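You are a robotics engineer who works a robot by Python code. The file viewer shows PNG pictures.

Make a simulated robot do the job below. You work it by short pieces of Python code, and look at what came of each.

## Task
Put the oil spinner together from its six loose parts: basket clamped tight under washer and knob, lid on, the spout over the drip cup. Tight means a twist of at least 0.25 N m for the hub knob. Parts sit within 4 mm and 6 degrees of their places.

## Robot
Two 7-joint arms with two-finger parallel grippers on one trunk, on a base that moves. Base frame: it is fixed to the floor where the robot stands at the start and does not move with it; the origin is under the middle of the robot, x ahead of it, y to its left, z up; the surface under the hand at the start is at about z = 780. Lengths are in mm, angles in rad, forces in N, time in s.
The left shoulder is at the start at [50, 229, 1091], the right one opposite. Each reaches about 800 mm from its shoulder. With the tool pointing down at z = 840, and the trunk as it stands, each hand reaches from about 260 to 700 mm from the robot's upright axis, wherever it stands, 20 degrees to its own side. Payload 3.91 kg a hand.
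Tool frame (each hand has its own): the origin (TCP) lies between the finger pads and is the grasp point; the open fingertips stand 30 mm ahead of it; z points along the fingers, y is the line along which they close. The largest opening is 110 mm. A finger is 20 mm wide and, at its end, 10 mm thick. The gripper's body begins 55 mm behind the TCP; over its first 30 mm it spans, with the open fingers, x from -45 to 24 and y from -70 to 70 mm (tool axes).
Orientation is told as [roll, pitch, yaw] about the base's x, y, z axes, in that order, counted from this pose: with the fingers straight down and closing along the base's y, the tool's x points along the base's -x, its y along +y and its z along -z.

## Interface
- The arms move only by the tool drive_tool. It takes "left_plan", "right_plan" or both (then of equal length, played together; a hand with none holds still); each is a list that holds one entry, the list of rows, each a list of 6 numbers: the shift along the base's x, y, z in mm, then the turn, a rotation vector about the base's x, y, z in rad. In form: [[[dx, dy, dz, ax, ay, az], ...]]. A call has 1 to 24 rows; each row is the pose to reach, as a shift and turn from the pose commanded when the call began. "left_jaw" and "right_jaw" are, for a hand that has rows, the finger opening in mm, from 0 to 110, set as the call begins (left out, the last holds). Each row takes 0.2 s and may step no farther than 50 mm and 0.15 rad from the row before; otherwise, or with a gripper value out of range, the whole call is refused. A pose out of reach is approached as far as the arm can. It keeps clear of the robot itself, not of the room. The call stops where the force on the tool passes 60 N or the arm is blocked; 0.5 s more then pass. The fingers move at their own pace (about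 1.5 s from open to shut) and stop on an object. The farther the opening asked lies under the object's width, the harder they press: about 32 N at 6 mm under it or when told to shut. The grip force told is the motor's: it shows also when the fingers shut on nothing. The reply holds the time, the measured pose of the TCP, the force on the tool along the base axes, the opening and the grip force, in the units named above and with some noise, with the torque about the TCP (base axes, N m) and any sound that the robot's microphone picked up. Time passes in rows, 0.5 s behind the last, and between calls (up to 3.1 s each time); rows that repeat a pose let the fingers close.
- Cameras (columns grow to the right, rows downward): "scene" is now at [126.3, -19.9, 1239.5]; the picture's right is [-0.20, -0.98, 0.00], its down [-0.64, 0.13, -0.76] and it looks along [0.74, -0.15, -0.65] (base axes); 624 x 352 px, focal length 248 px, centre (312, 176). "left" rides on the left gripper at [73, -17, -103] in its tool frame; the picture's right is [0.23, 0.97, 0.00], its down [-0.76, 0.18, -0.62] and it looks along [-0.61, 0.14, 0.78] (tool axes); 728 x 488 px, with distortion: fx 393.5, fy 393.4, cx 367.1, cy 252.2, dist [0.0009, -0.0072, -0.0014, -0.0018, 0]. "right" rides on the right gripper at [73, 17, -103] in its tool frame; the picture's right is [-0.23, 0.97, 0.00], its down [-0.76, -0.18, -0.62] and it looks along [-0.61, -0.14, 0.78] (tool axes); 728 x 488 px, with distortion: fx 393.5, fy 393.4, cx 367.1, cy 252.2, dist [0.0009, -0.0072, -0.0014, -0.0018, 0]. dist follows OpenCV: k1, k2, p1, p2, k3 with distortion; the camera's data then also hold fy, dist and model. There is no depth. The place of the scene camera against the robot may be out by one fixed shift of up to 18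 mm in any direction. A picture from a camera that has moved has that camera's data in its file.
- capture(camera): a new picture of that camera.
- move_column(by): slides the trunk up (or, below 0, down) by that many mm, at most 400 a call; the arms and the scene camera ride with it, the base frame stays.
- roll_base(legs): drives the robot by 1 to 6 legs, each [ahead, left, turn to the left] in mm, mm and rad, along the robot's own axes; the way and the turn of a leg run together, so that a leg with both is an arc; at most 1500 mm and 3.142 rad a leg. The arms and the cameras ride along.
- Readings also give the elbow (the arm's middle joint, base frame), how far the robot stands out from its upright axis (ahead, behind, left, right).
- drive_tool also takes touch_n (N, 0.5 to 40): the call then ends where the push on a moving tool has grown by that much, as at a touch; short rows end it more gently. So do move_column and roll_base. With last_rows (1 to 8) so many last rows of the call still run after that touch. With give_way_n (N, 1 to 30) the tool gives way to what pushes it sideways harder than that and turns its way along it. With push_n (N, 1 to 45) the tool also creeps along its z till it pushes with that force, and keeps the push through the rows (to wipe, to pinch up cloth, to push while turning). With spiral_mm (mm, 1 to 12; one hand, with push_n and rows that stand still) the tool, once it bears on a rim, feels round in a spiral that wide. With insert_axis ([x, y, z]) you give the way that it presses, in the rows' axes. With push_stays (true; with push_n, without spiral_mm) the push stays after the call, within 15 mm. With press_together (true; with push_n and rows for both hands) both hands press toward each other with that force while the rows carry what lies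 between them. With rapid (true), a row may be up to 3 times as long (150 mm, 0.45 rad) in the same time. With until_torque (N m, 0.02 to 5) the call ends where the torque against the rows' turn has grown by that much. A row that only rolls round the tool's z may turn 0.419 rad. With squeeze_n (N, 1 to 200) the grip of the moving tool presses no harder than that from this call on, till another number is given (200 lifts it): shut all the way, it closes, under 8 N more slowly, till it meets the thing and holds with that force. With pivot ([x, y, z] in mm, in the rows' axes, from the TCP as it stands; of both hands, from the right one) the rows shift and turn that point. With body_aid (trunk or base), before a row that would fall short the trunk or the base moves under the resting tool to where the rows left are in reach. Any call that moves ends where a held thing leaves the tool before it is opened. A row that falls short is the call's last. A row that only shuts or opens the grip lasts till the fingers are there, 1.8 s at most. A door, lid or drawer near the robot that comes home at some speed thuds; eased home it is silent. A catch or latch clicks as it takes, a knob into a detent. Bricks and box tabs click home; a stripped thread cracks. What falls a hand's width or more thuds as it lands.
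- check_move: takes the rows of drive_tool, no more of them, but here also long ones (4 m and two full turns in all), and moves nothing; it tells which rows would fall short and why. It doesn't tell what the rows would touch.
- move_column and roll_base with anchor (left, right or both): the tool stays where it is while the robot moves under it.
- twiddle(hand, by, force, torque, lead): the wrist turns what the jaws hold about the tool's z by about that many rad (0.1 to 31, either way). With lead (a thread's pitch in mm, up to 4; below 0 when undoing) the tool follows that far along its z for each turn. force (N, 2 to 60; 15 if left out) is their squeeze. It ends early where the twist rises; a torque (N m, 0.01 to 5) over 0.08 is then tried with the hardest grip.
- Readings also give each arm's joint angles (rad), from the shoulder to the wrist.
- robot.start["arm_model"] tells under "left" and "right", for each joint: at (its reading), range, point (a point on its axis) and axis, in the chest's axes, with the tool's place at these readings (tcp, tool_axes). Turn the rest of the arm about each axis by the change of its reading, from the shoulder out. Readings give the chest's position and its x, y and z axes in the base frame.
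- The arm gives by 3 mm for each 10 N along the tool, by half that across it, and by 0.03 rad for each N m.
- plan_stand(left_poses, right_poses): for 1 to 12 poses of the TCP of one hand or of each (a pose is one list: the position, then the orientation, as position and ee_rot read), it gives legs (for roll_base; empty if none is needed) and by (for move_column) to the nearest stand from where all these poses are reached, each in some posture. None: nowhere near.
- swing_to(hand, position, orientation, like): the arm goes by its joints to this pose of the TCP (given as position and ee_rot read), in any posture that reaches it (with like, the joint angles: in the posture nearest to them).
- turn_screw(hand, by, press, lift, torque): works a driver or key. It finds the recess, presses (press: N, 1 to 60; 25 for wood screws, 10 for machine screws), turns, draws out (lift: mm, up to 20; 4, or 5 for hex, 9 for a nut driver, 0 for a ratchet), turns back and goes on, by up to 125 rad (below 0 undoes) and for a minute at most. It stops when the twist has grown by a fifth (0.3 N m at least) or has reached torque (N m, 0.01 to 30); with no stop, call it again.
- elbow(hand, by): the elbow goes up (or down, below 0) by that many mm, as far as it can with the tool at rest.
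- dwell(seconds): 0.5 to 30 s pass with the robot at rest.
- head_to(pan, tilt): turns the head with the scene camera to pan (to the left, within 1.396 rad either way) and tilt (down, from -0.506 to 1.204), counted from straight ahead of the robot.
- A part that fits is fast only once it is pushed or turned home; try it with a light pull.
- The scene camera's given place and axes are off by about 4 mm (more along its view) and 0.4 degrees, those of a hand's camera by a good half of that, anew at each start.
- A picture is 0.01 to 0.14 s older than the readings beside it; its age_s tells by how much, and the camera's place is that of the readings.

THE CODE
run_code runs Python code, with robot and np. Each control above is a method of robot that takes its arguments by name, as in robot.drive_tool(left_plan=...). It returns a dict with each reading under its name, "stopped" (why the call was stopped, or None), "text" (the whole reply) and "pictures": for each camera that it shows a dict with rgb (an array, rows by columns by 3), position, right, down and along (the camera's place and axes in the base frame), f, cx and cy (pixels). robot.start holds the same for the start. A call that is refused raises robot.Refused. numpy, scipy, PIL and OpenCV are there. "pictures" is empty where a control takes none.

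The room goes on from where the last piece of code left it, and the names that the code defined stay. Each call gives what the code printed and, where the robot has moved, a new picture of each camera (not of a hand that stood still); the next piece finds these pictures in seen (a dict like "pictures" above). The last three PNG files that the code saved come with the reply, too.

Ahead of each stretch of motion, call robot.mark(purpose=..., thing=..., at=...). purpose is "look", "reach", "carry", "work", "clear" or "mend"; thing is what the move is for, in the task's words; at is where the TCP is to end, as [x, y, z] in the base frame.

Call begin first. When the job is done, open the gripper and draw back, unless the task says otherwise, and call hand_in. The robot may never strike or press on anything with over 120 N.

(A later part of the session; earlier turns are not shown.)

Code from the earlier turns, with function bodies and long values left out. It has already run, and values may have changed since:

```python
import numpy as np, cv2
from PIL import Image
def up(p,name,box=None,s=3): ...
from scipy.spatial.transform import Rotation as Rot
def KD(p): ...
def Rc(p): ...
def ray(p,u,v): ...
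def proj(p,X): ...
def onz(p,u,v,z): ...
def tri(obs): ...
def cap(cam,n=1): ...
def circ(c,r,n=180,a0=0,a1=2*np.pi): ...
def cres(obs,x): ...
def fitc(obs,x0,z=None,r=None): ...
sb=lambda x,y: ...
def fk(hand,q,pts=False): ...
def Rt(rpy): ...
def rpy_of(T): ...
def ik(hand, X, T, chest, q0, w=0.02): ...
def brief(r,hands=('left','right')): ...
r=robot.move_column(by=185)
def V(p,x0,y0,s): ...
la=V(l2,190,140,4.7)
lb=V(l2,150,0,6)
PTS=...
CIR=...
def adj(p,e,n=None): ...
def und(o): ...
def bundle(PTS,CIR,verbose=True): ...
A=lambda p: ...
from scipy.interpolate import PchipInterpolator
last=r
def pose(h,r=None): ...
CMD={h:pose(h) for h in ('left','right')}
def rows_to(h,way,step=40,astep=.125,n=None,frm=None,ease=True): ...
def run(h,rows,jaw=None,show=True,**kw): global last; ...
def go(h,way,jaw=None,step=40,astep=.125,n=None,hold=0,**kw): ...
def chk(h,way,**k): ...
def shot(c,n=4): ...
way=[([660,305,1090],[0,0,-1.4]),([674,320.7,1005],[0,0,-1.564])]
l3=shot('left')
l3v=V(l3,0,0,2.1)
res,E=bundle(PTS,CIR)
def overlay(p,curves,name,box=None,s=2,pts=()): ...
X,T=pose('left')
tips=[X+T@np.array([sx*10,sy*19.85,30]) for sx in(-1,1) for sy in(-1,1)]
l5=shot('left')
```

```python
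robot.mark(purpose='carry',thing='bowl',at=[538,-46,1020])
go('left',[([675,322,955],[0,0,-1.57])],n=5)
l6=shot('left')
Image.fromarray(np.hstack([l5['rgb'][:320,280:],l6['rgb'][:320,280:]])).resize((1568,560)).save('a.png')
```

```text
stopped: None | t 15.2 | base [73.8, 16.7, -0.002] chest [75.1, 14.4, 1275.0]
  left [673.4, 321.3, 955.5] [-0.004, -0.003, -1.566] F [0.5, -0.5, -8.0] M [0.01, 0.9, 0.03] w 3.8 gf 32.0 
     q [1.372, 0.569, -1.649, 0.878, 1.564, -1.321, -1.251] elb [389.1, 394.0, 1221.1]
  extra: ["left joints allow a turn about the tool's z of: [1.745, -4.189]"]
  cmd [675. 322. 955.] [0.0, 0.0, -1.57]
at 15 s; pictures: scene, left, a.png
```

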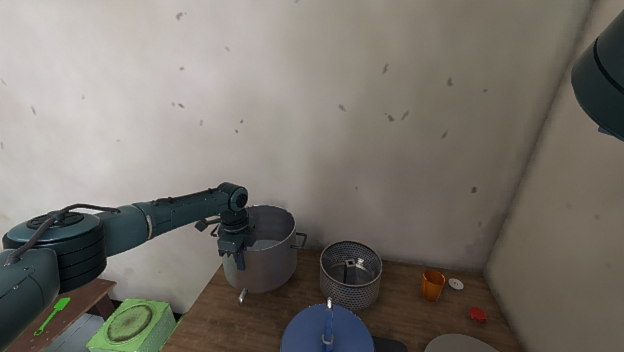

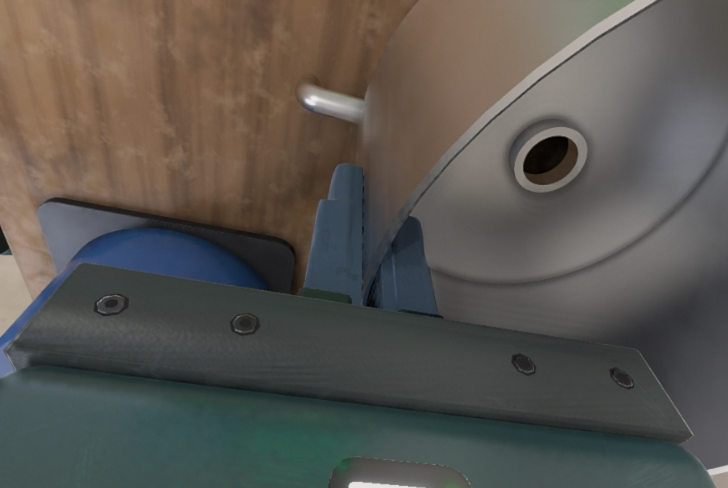

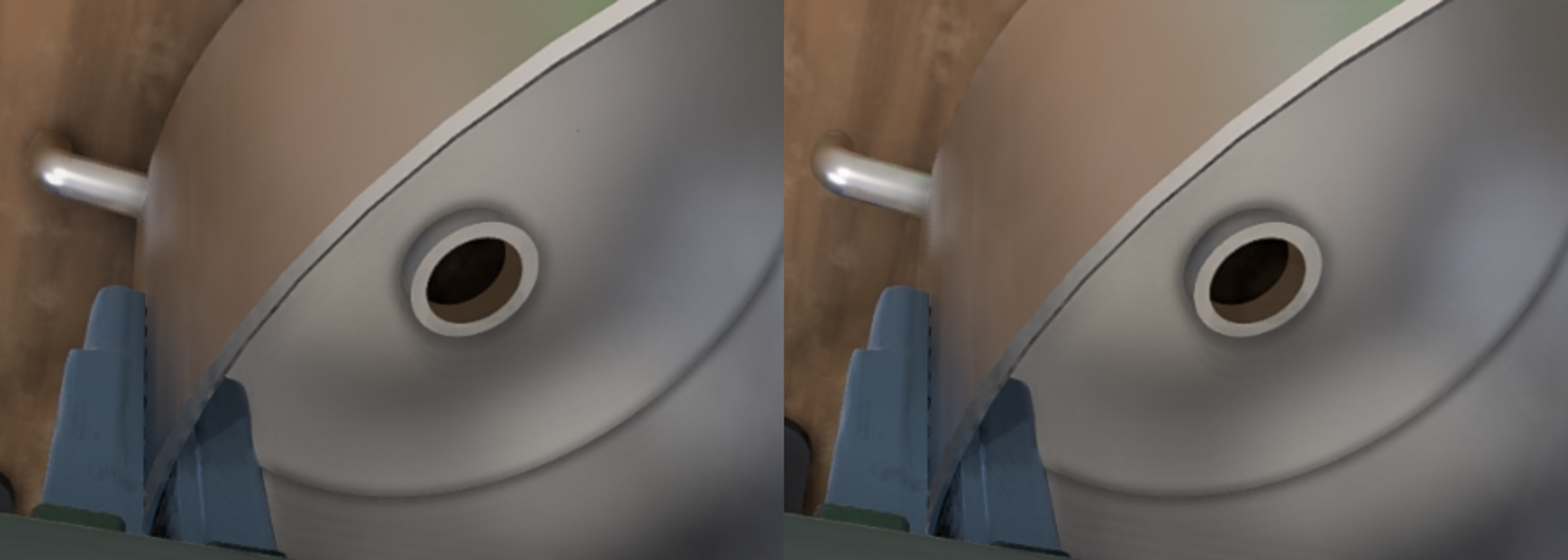

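```python
def bowl_tcp(cx,cy,z,yaw): 
    T=Rt([0,0,yaw]); return (np.array([cx,cy,z])-114*T[:,1]).tolist(),[0,0,yaw]
way=[bowl_tcp(750,315,1090,-1.45),bowl_tcp(650,225,1195,-.85),bowl_tcp(538,67.5,1198,0.01)]
chk('left',way,step=32,astep=.1)
rows=rows_to('left',way,32,.1)
for w in rows:
    T=Rot.from_rotvec(w[3:]).as_matrix()@CMD['left'][1]; c=CMD['left'][0]+w[:3]+114*T[:,1]
    print(c[:2],round(c[2]-141),round(np.hypot(c[0]-538,c[1]-67.5)),round(w[5],2))
```

```text
22 every row is in reach
[786.19 322.03] 828 356 0.0
[780.53 321.59] 853 351 0.01
[773.09 320.51] 882 345 0.03
[764.5  318.74] 912 338 0.06
[754.18 316.15] 940 329 0.1
[741.46 311.12] 965 317 0.16
[727.68 301.49] 987 301 0.23
[713.32 289.45] 1006 283 0.31
[698.35 275.76] 1023 263 0.4
[682.87 260.73] 1037 242 0.5
[667.88 245.29] 1047 220 0.59
[654.09 229.94] 1053 200 0.69
[641.87 214.93] 1054 180 0.78
[629.37 199.5 ] 1055 161 0.88
[616.54 183.52] 1056 140 0.98
[603.53 166.93] 1056 119 1.07
[590.49 149.7 ] 1056 98 1.17
[577.6  131.78] 1057 75 1.26
[564.99 113.14] 1057 53 1.36
[552.85  93.78] 1057 30 1.46
[543.    76.74] 1057 11 1.54
[538.   67.5] 1057 0 1.58
at 15 s; pictures: scene
```

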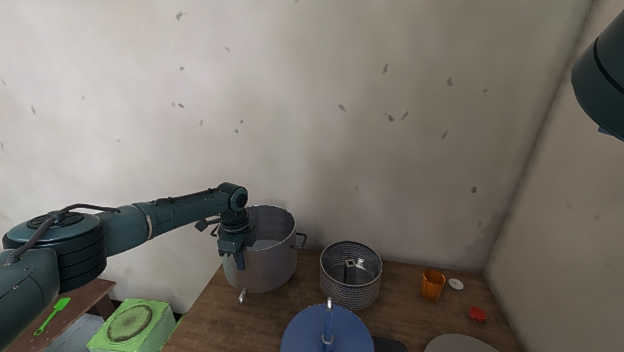

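```python
run('left',rows)
last=robot.head_to(pan=0.0,tilt=0.71)
l7=shot('left'); s6=shot('scene')
up(l7,'a.png',None,2.1); up(s6,'b.png',(180,60,440,300),5)
```

```text
stopped: None | t 21.0 | base [73.8, 16.7, -0.002] chest [74.8, 14.1, 1274.9]
  left [537.9, -46.1, 1198.7] [-0.003, -0.002, 0.013] F [-0.3, -0.6, -8.9] M [-0.92, -0.02, 0.03] w 3.9 gf 32.1 
     q [1.854, 0.024, -1.597, 1.257, 1.845, -1.635, 1.253] elb [422.8, 229.4, 1360.7]
  extra: ["left joints allow a turn about the tool's z of: [4.189, -2.094]"]
  cmd [ 539.14  -46.49 1198.  ] [0.0, 0.0, 0.01]
at 22 s; pictures: scene, left, a.png, b.png
```

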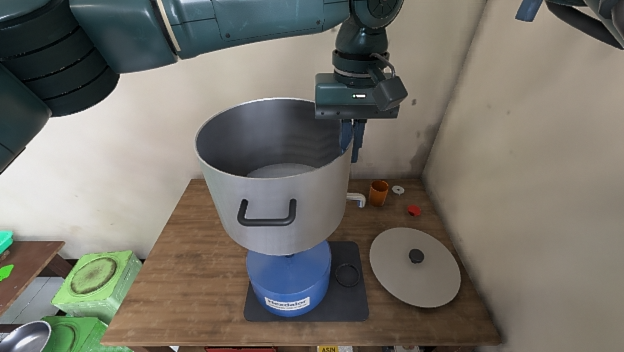

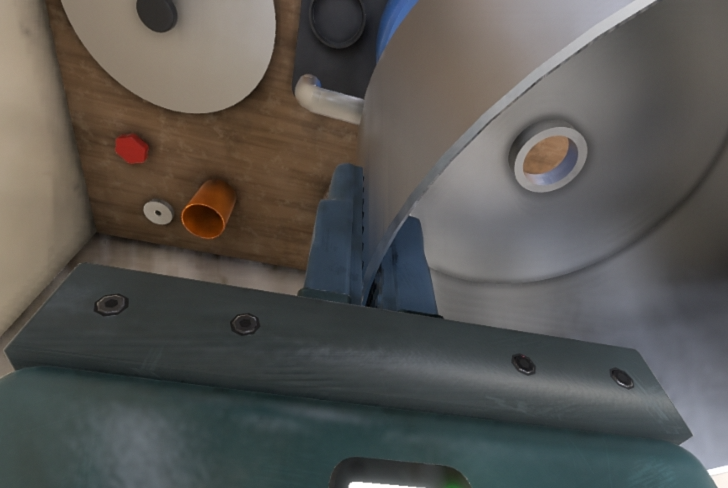

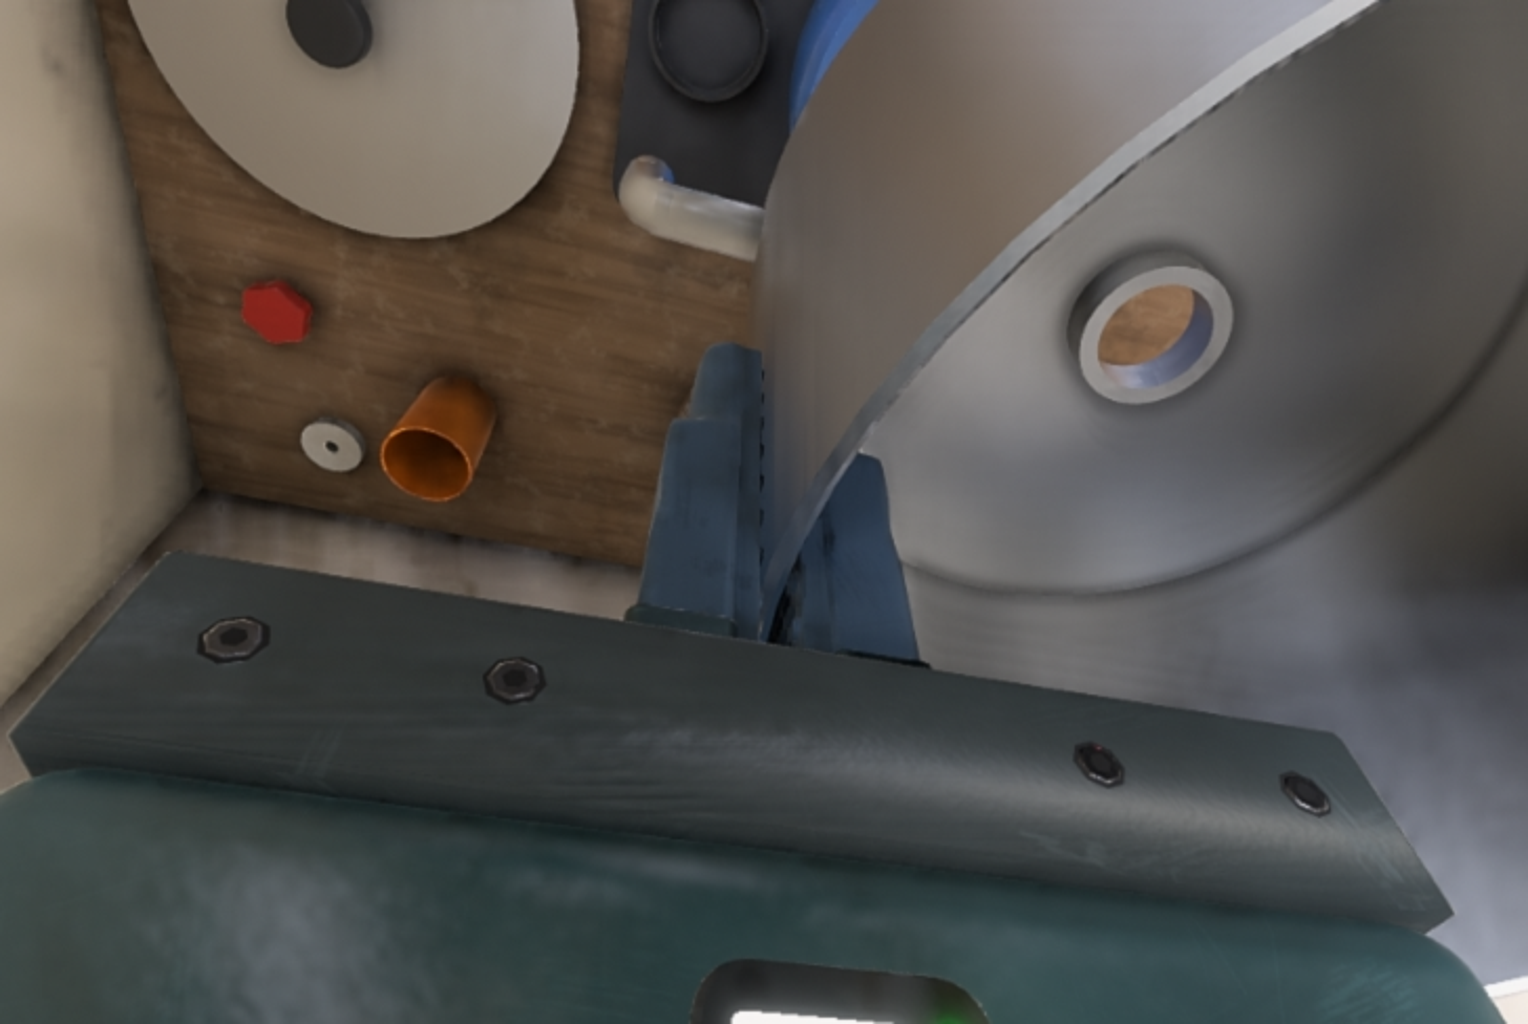

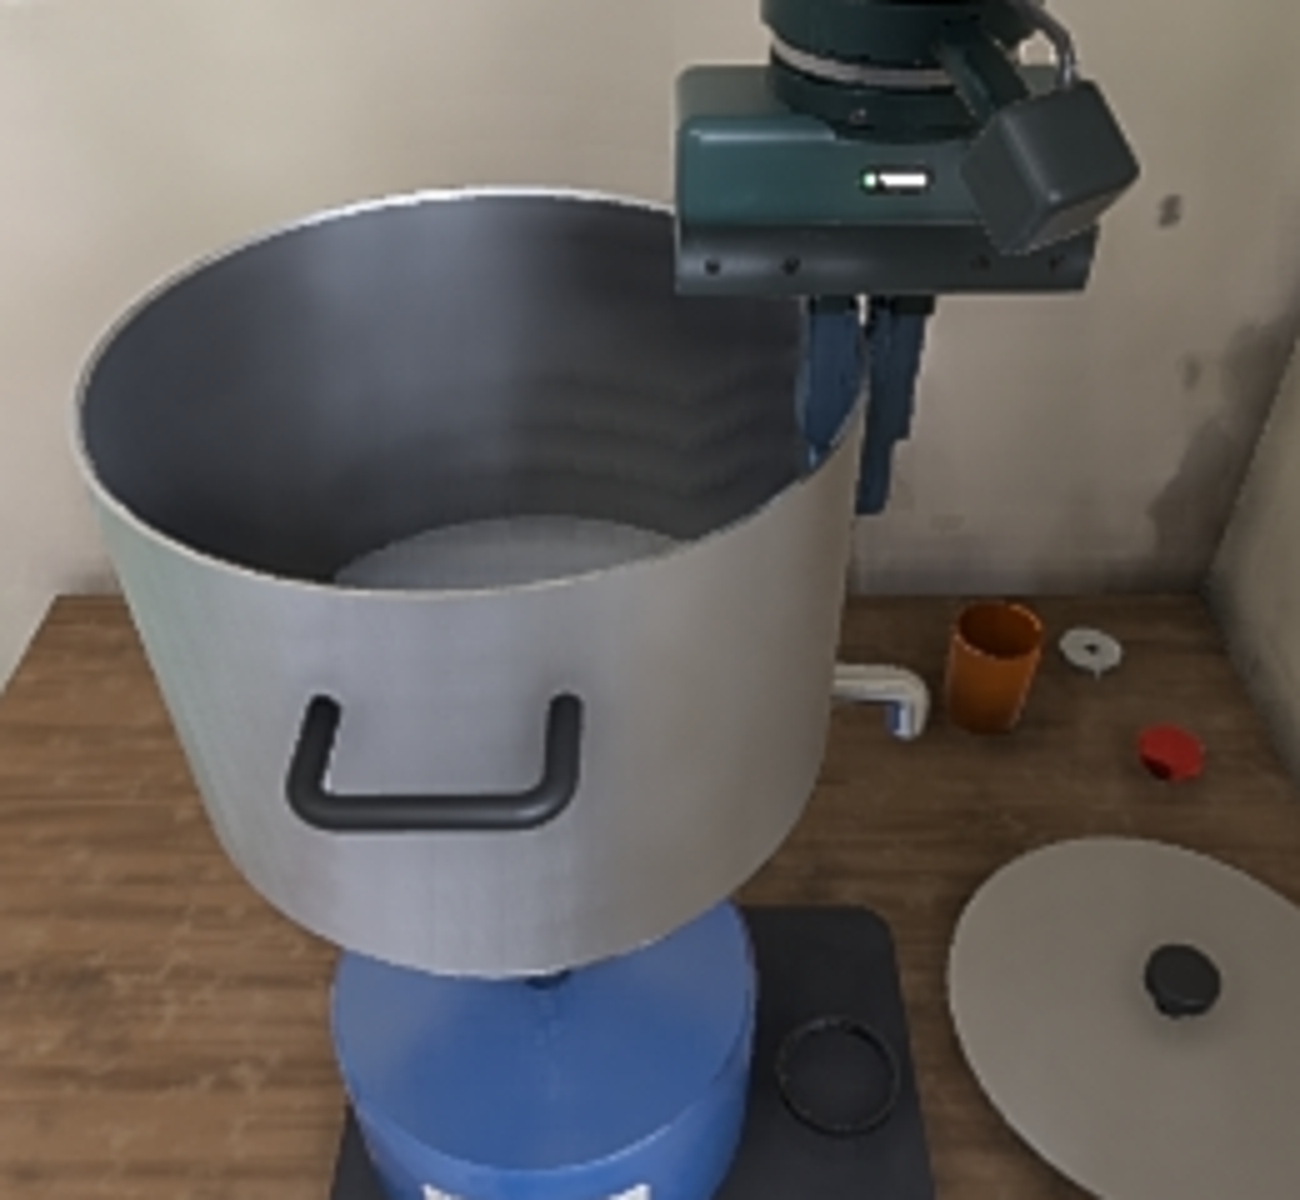

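```python
l7v=V(l7,0,0,2.1); s6v=V(s6,180,60,5)
PTS['knob']+= [l7v(273,316),s6v(1172,748)]; PTS['washer']+=[l7v(332,447),s6v(1091,649)]; PTS['corner']+=[l7v(203,488),s6v(1200,594)]
PTS['lidknob']+=[s6v(1184,977)]
CIR['lid'][1].extend([l7v(*q) for q in [(130,5),(185,105),(280,195),(410,238),(520,200),(575,100),(577,10)]]+[s6v(*q) for q in [(948,975),(1000,870),(1110,838),(1250,885),(990,1100),(1080,1190)]])
CIR['ring'][1].extend([l7v(*q) for q in [(654,35),(668,80),(710,100),(752,82),(767,40)]]+[s6v(*q) for q in [(781,1070),(835,1018),(897,1078),(843,1131)]])
CIR['cup'][1].extend([l7v(*q) for q in [(382,456),(420,427),(471,468),(435,499)]]+[s6v(*q) for q in [(956,630),(997,603),(1042,630),(1000,658)]])
CIR['rim2']=([538,67,1224,113],[s6v(*q) for q in [(78,410),(140,305),(280,225),(480,189),(660,205),(780,490),(680,548),(540,588),(400,594),(230,562),(120,495)]]+[l7v(*q) for q in [(1350,5),(1180,120),(1020,245),(915,360),(850,440)]])
res,E=bundle(PTS,CIR)
tb=[(A(l7),)+l7v(*q)[1:] for q in [(1097,352),(1115,312),(1150,288),(1185,286),(1213,318),(1200,355),(1165,383),(1130,388)]]
print(fitc(tb,[538,67,1086,15.6],r=15.64), fitc(tb,[538,67,1086,15.6],z=1086.3))
```

```text
rms 0.4684322230264503
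scene [ 2.14  5.18 12.88] [-0.04  0.02  0.19]
left [ 0.94  0.5  -3.81] [-0.08  0.01 -0.11]
right [-1.1   0.19  2.46] [0.28 0.1  0.09]
lidknob [ 574.88 -266.67  824.54]
knob [ 759.35 -325.18  799.1 ]
washer [ 867.61 -303.42  784.99]
hub [795.15  33.9  877.7 ]
h1 [788.23  16.04 874.91]
h2 [778.78  42.4  875.45]
h3 [803.94  51.77 876.45]
h4 [813.26  25.32 877.89]
tip [ 539.23   67.9  1031.56]
collar [538.61  67.17 912.53]
corner [ 942.22 -412.03  772.54]
spout [644.13 321.87 797.77]
top [537.18  67.23 890.57  99.27]
lid [ 574.77 -266.81  789.14  118.96]
basket [795.42  33.56 883.97  90.17]
rim [789.76 321.88 945.81 113.54]
ring [539.61 -80.98 789.24  31.03]
cup [ 815.4  -213.06  851.74   28.5 ]
tube [790.33 322.1  807.97  15.65]
rim2 [ 538.74   66.64 1225.29  113.13]
(array([ 538.32,   64.49, 1089.08,   15.64]), 0.2833939248950231) (array([ 539.28,   66.14, 1086.3 ,   15.84]), 0.2834453099560175)
at 22 s; pictures: none, as the robot has not moved
```

```python
go('left',[([539,-45.5,1115],[0.002,0,0.009])],n=10,touch_n=4)
l8=shot('left')
up(l8,'a.png',(480,100,680,260),7)
```

```text
stopped: None | t 26.1 | base [73.8, 16.7, -0.002] chest [75.1, 14.6, 1277.2]
  left [538.0, -47.9, 1114.1] [-0.007, -0.001, 0.014] F [0.1, -0.1, -8.4] M [-0.94, -0.01, -0.01] w 3.8 gf 31.9 
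     q [1.726, 0.04, -1.686, 1.332, 1.747, -1.496, 1.292] elb [430.4, 237.1, 1322.2]
  extra: ["left joints allow a turn about the tool's z of: [4.189, -1.745]"]
  cmd [ 539.   -45.5 1115. ] [0.002, 0.0, 0.009]
at 26 s; pictures: scene, left, a.png
```

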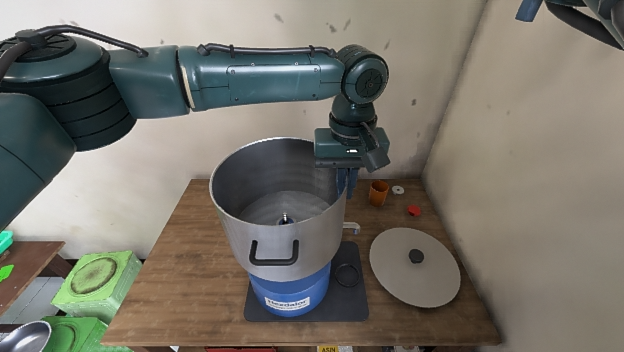

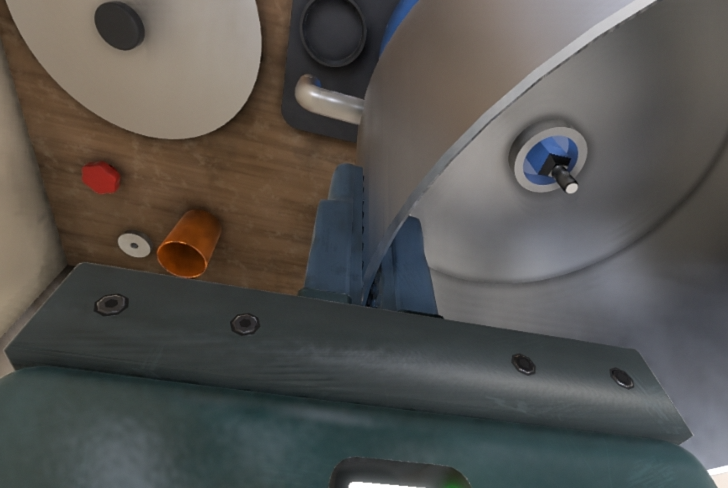

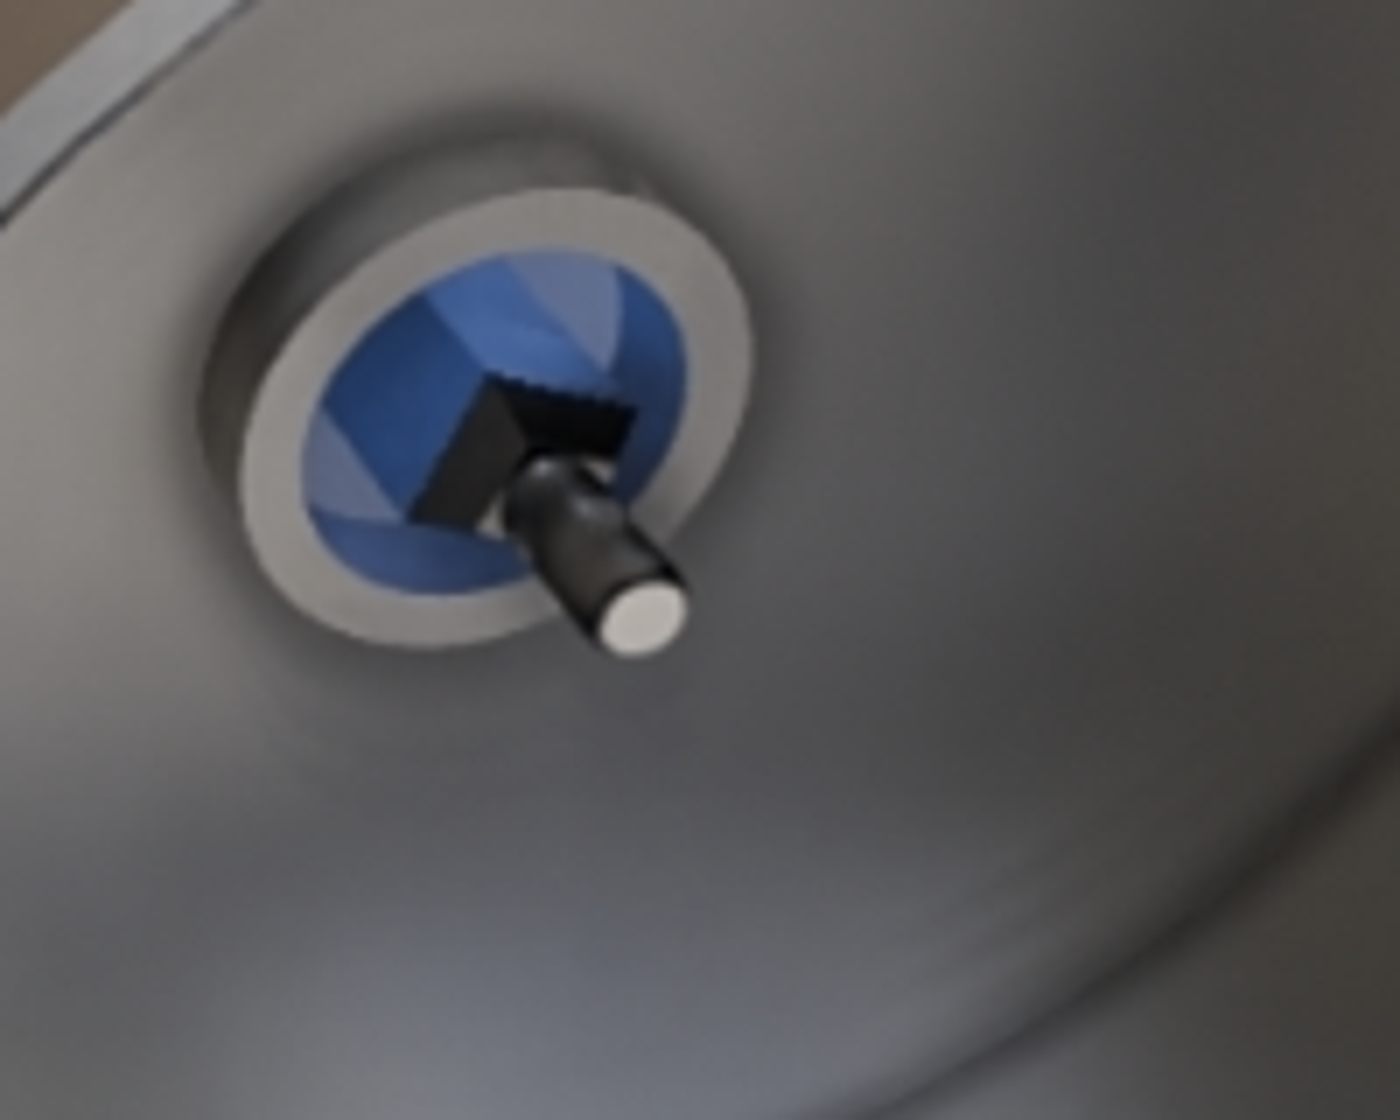

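```python
l8v=V(l8,480,100,7); l8f=V(l8,0,0,1)
PTS['tip'].append(l8v(643,619))
PTS['q1']=[l8v(486,372),lb(748,577)]; PTS['q2']=[l8v(638,407),lb(833,595)]
PTS['washer'].append((l8,133.6,244.6))
CIR['tube2']=([539,66,1002,15.6],[l8v(*q) for q in [(302,470),(330,395),(420,293),(540,248),(640,277),(688,375),(660,465),(520,575),(430,595),(335,555)]])
t2=CIR.pop('tube2')[1]
res,E=bundle(PTS,CIR)
AA=lambda ob:[(A(o[0]),)+tuple(o[1:]) for o in ob]
print(fitc(AA(t2),[539,66,1002,15.6],r=15.64),fitc(AA(t2),[539,66,1002,15.6],z=1001.3))
zq=(res['q1'][2]+res['q2'][2])/2
Q=[onz(A(l8),*l8v(*q)[1:],zq) for q in [(486,372),(638,407),(408,520)]]
print(Q,np.linalg.norm(Q[1]-Q[0]),np.linalg.norm(Q[2]-Q[0]),np.degrees(np.arctan2(*(Q[1]-Q[0])[1::-1])),np.degrees(np.arctan2(*(Q[2]-Q[0])[1::-1])),(Q[1]+Q[2])/2)
overlay(A(l8),[circ(res['ring'],res['ring'][3],60),circ(res['top'],res['top'][3]),circ(res['lid'],res['lid'][3]),circ(res['cup'],res['cup'][3],40)],'a.png',(0,0,460,300),3.3,pts=[res['washer'],res['knob']])
```

```text
rms 0.46072535222643807
scene [ 2.09  5.07 12.92] [-0.02  0.01  0.19]
left [ 0.91  0.5  -3.67] [-0.07  0.02 -0.1 ]
right [-1.1   0.18  2.5 ] [0.27 0.11 0.08]
lidknob [ 574.8  -266.68  824.59]
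knob [ 759.23 -325.21  799.11]
washer [ 867.37 -303.49  785.01]
hub [795.13  33.84 877.67]
h1 [788.21  15.99 874.87]
h2 [778.76  42.35 875.39]
h3 [803.93  51.71 876.39]
h4 [813.24  25.27 877.84]
tip [ 539.21   67.93 1031.72]
collar [538.56  67.15 912.59]
corner [ 942.07 -412.07  772.54]
spout [644.1  321.76 797.81]
q1 [ 532.42   60.96 1005.16]
q2 [ 531.95   74.59 1005.74]
top [537.14  67.2  890.62  99.24]
lid [ 574.7  -266.82  789.16  118.94]
basket [795.4   33.5  883.93  90.16]
rim [789.7  321.77 945.81 113.5 ]
ring [539.59 -81.01 789.26  31.02]
cup [ 815.3  -213.12  851.73   28.5 ]
tube [790.26 321.99 808.01  15.65]
rim2 [ 538.72   66.56 1225.32  113.1 ]
(array([ 537.08,   65.11, 1003.85,   15.64]), 0.45635798025257746) (array([ 537.96,   66.62, 1001.3 ,   15.83]), 0.456513339567148)
[array([ 532.07,   60.85, 1005.45]), array([ 531.79,   74.84, 1005.45]), array([ 545.91,   61.33, 1005.45])] 13.988492502755774 13.849671682928511 91.13589040927832 1.9845213172226186 [ 538.85   68.08 1005.45]
at 26 s; pictures: a.png
```

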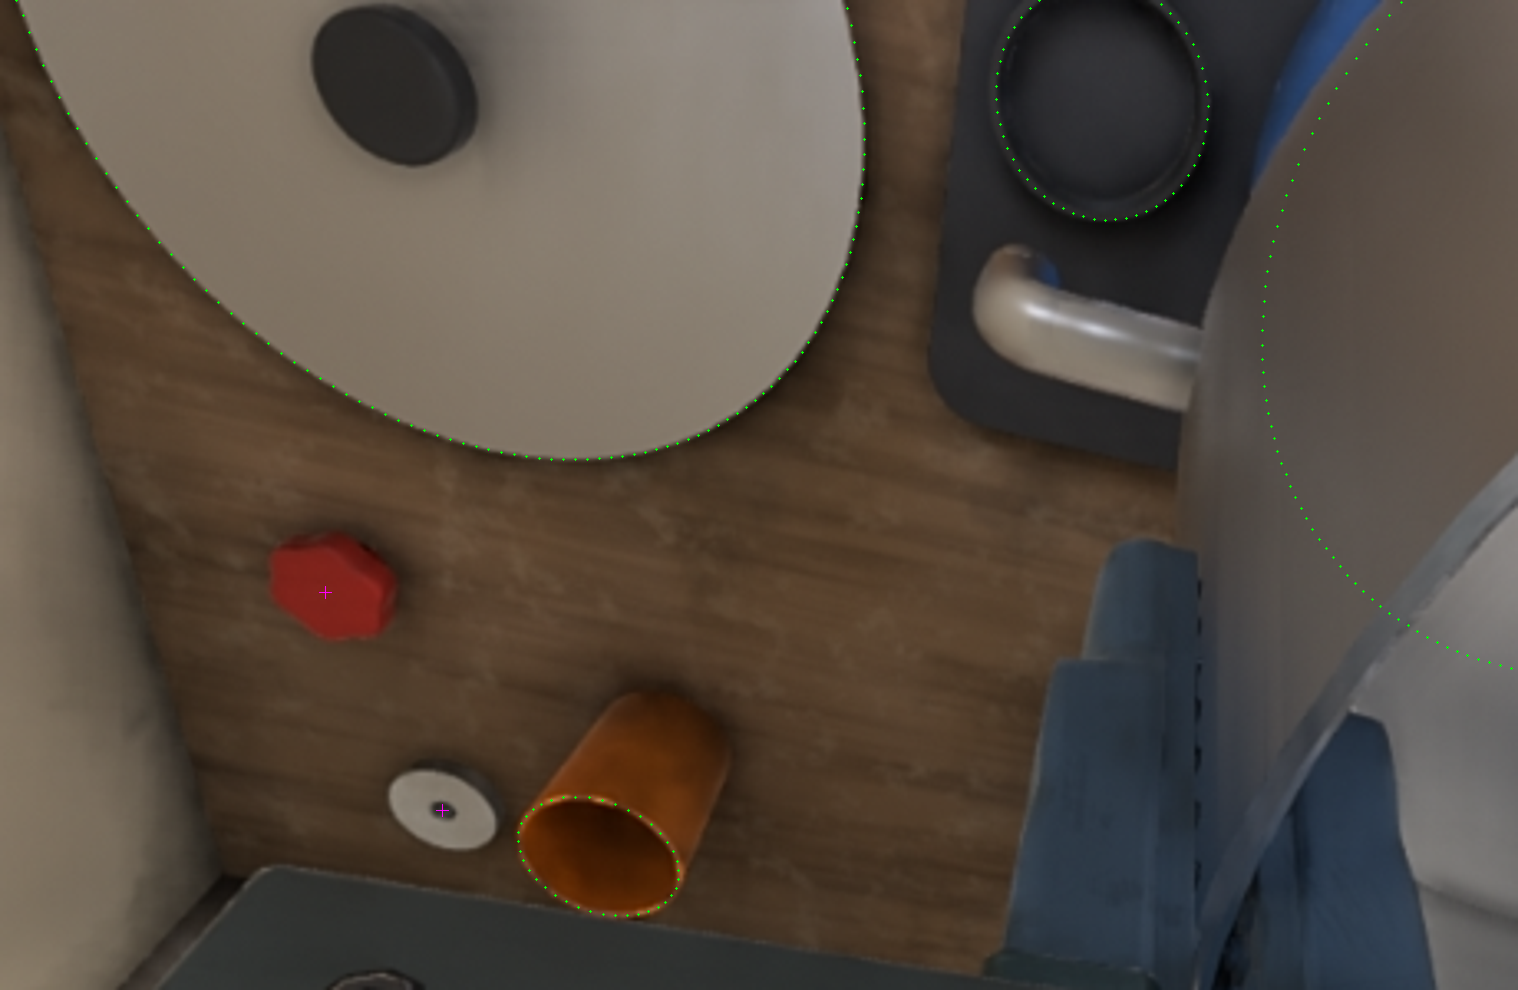

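```python
go('left',[([539.6,-44.9,1080],[0.006,0,0.006]),([539.5,-45.0,1008],[0.006,0,0.006])],n=22,touch_n=5)
l9=shot('left'); s7=shot('scene')
up(l9,'a.png',(450,80,728,330),5); up(s7,'b.png',(200,150,400,330),6)
```

```text
stopped: stopped in row 21 (left hand): the force on the tool changed by as much as was asked; the commanded pose now lies on the row's line, as far along as the tool got | t 30.9 | base [73.8, 16.7, -0.002] chest [74.8, 15.9, 1273.3]
  left [537.6, -46.3, 1020.5] [0.006, 0.0, 0.004] F [1.2, -0.6, -8.0] M [-0.91, 0.03, -0.02] w 3.8 gf 32.5 
     q [1.576, 0.017, -1.784, 1.304, 1.63, -1.374, 1.285] elb [433.6, 230.0, 1271.2]
  extra: ["left joints allow a turn about the tool's z of: [4.189, -1.745]", "stopped in row 21 (left hand): the force on the tool changed by as much as was asked; the commanded pose now lies on the row's line, as far along as the tool got"]
  cmd [ 537.6  -46.3 1020.5] [0.006, 0.0, 0.004]
at 31 s; pictures: scene, left, a.png, b.png
```

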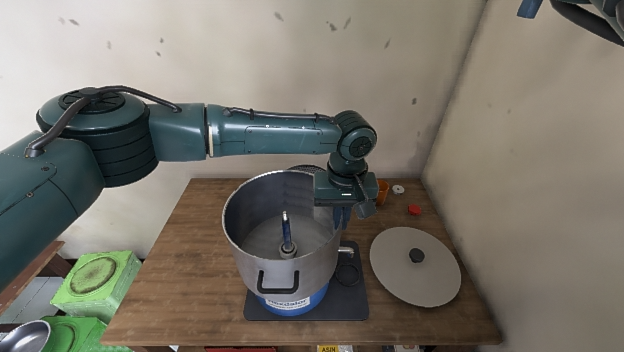

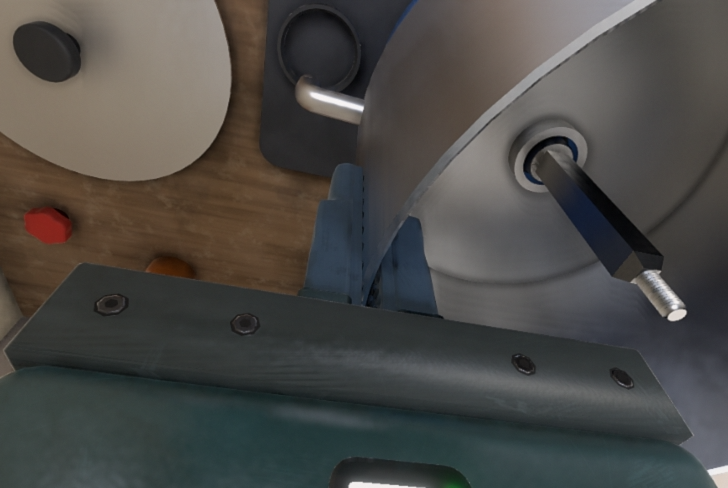

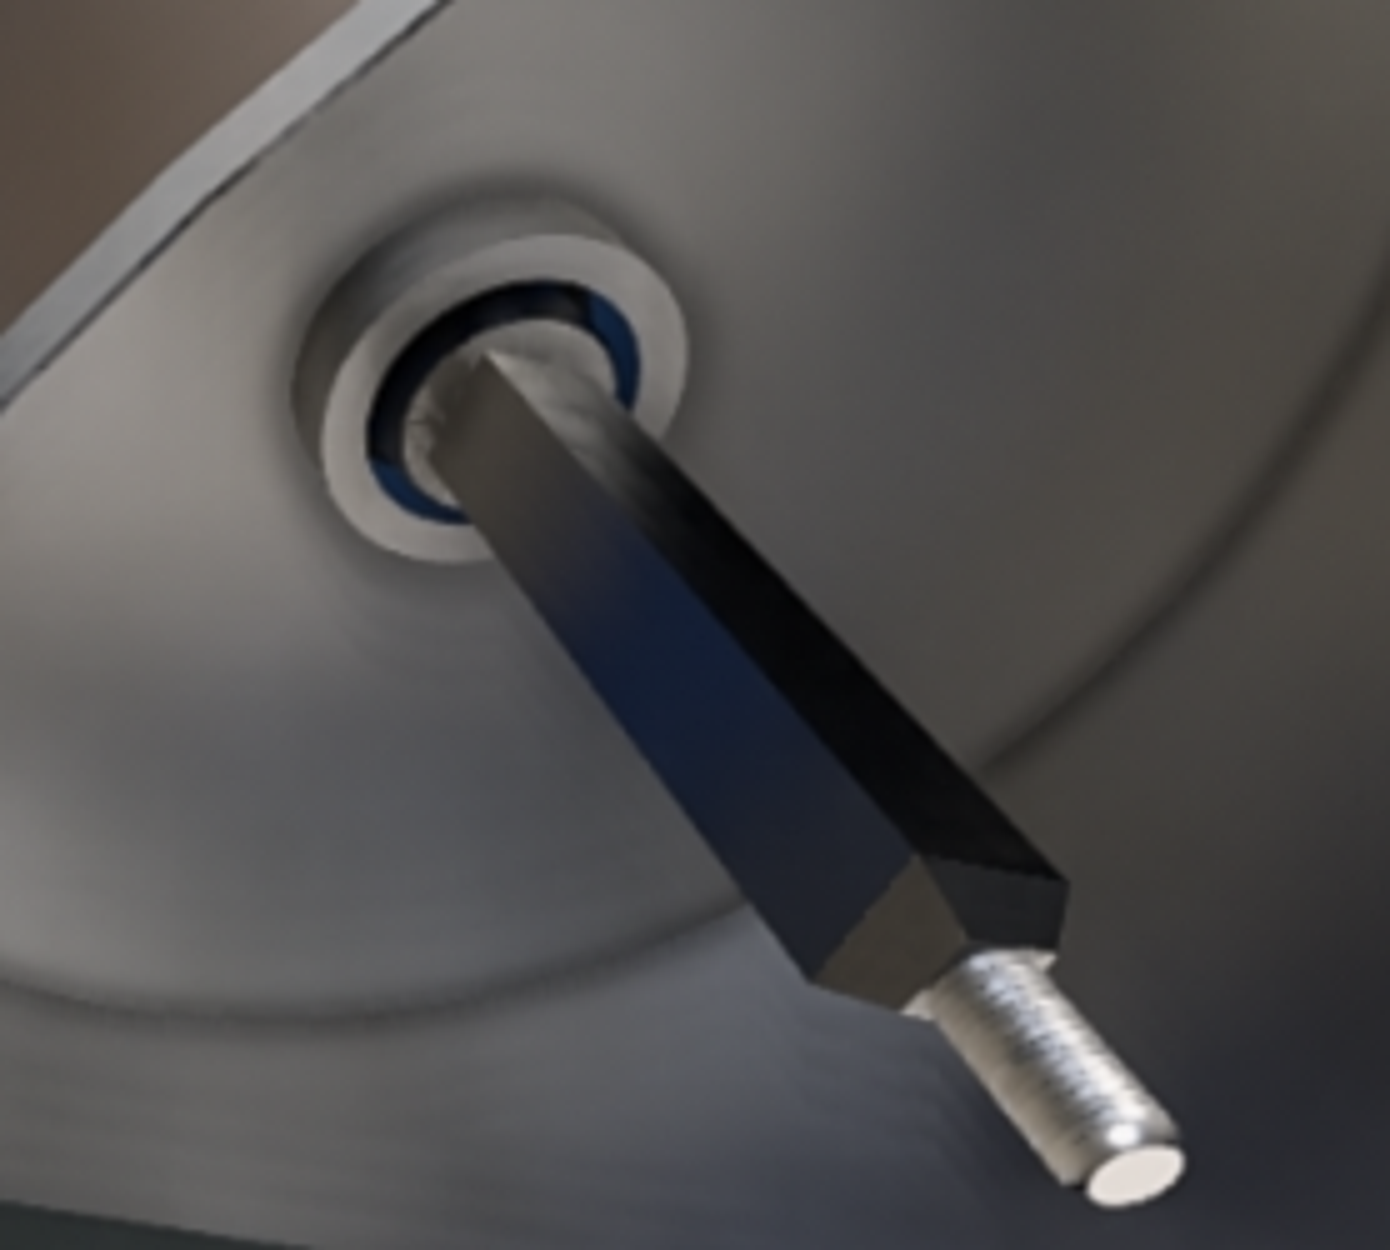

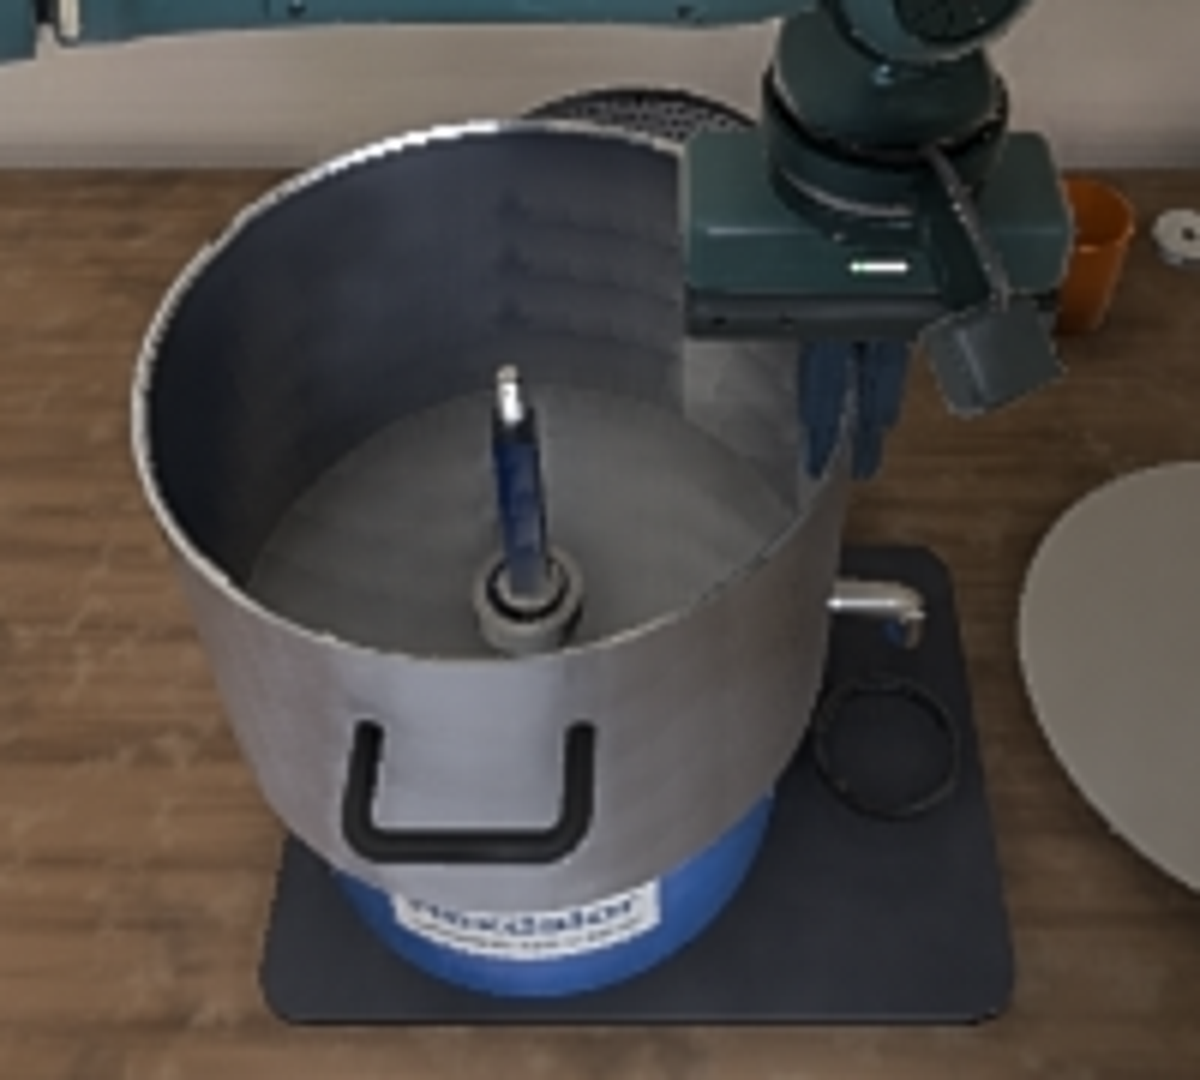

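```python
l9v=V(l9,450,80,5); s7v=V(s7,200,150,6)
PTS['tip']+=[l9v(1135,1175),s7v(507,372)]
PTS['q1'].append(l9v(915,852));PTS['q2'].append(l9v(1069,881));PTS['q3']=[l9v(808,978),l8v(408,520)]
PTS['spout2']=[(l9,306.5,96),s7v(905,598)]
CIR['ring'][1].extend([(l9,279.5,48),(l9,319,6),(l9,358.5,52)]+[s7v(*q) for q in [(817,740),(880,681),(957,745),(890,814)]])
res,E=bundle(PTS,CIR,False)
for k in ['tip','q1','q2','q3','spout2','ring']:print(k,res[k])
run('left',[[0,0,-.8,0,0,0],[0,0,-1.6,0,0,0]])
```

```text
tip [ 538.97   67.9  1032.86]
q1 [ 532.1    60.98 1006.46]
q2 [ 531.7    74.59 1006.87]
q3 [ 546.44   61.96 1005.34]
spout2 [535.51 -78.05 906.95]
ring [539.22 -81.01 789.82  30.91]
stopped: None | t 31.6 | base [73.8, 16.7, -0.002] chest [74.9, 15.7, 1273.5]
  left [537.1, -46.1, 1020.4] [0.005, -0.004, 0.004] F [1.3, 0.2, -3.8] M [-0.88, -0.14, -0.06] w 3.8 gf 32.4 
     q [1.576, 0.021, -1.784, 1.311, 1.627, -1.372, 1.29] elb [433.3, 226.8, 1269.5]
  extra: ["left joints allow a turn about the tool's z of: [4.189, -1.745]"]
  cmd [ 537.6  -46.3 1018.9] [0.006, 0.0, 0.004]
at 32 s; pictures: scene
```

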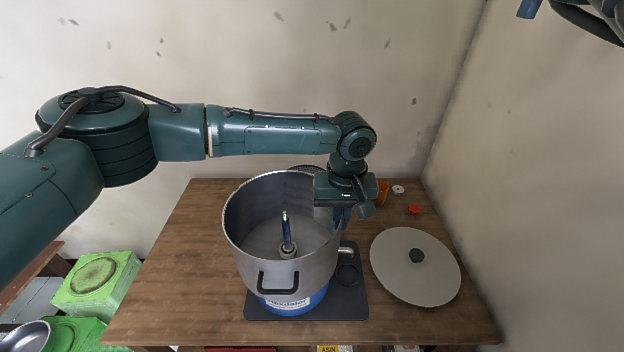

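```python
robot.mark(purpose='clear',thing='bowl',at=[537,-46,1130])
run('left',np.zeros((1,6)),jaw=28)
l10=shot('left')
go('left',[([537.6,-46.3,1130],None)])
l11=shot('left'); s8=shot('scene')
up(l10,'a.png',(450,80,728,330),4); up(l11,'b.png',None,2)
```

```text
stopped: None | t 33.6 | base [73.8, 16.7, -0.002] chest [74.5, 15.6, 1273.4]
  left [539.4, -46.0, 1020.7] [0.01, 0.0, 0.003] F [-0.1, 0.3, -0.5] M [0.01, 0.03, 0.0] w 27.8 gf 0.1 
     q [1.573, 0.014, -1.78, 1.297, 1.628, -1.377, 1.283] elb [435.6, 226.6, 1269.7]
  extra: ['left_mean force: [0.14, 0.03, -1.1]', 'right_mean force: [0.11, -0.01, -0.04]', "left joints allow a turn about the tool's z of: [4.189, -1.745]"]
  cmd [ 537.6  -46.3 1018.9] [0.006, 0.0, 0.004]
stopped: None | t 35.1 | base [73.8, 16.7, -0.002] chest [74.5, 15.6, 1273.6]
  left [538.4, -46.2, 1130.8] [0.005, -0.002, 0.002] F [-0.3, 0.0, 0.5] M [0.0, -0.01, 0.0] w 27.8 gf 0.1 
     q [1.745, 0.035, -1.653, 1.314, 1.756, -1.546, 1.276] elb [432.6, 235.1, 1323.7]
  extra: ["left joints allow a turn about the tool's z of: [4.189, -1.745]"]
  cmd [ 537.6  -46.3 1130. ] [0.006, 0.0, 0.004]
at 35 s; pictures: scene, left, a.png, b.png
```

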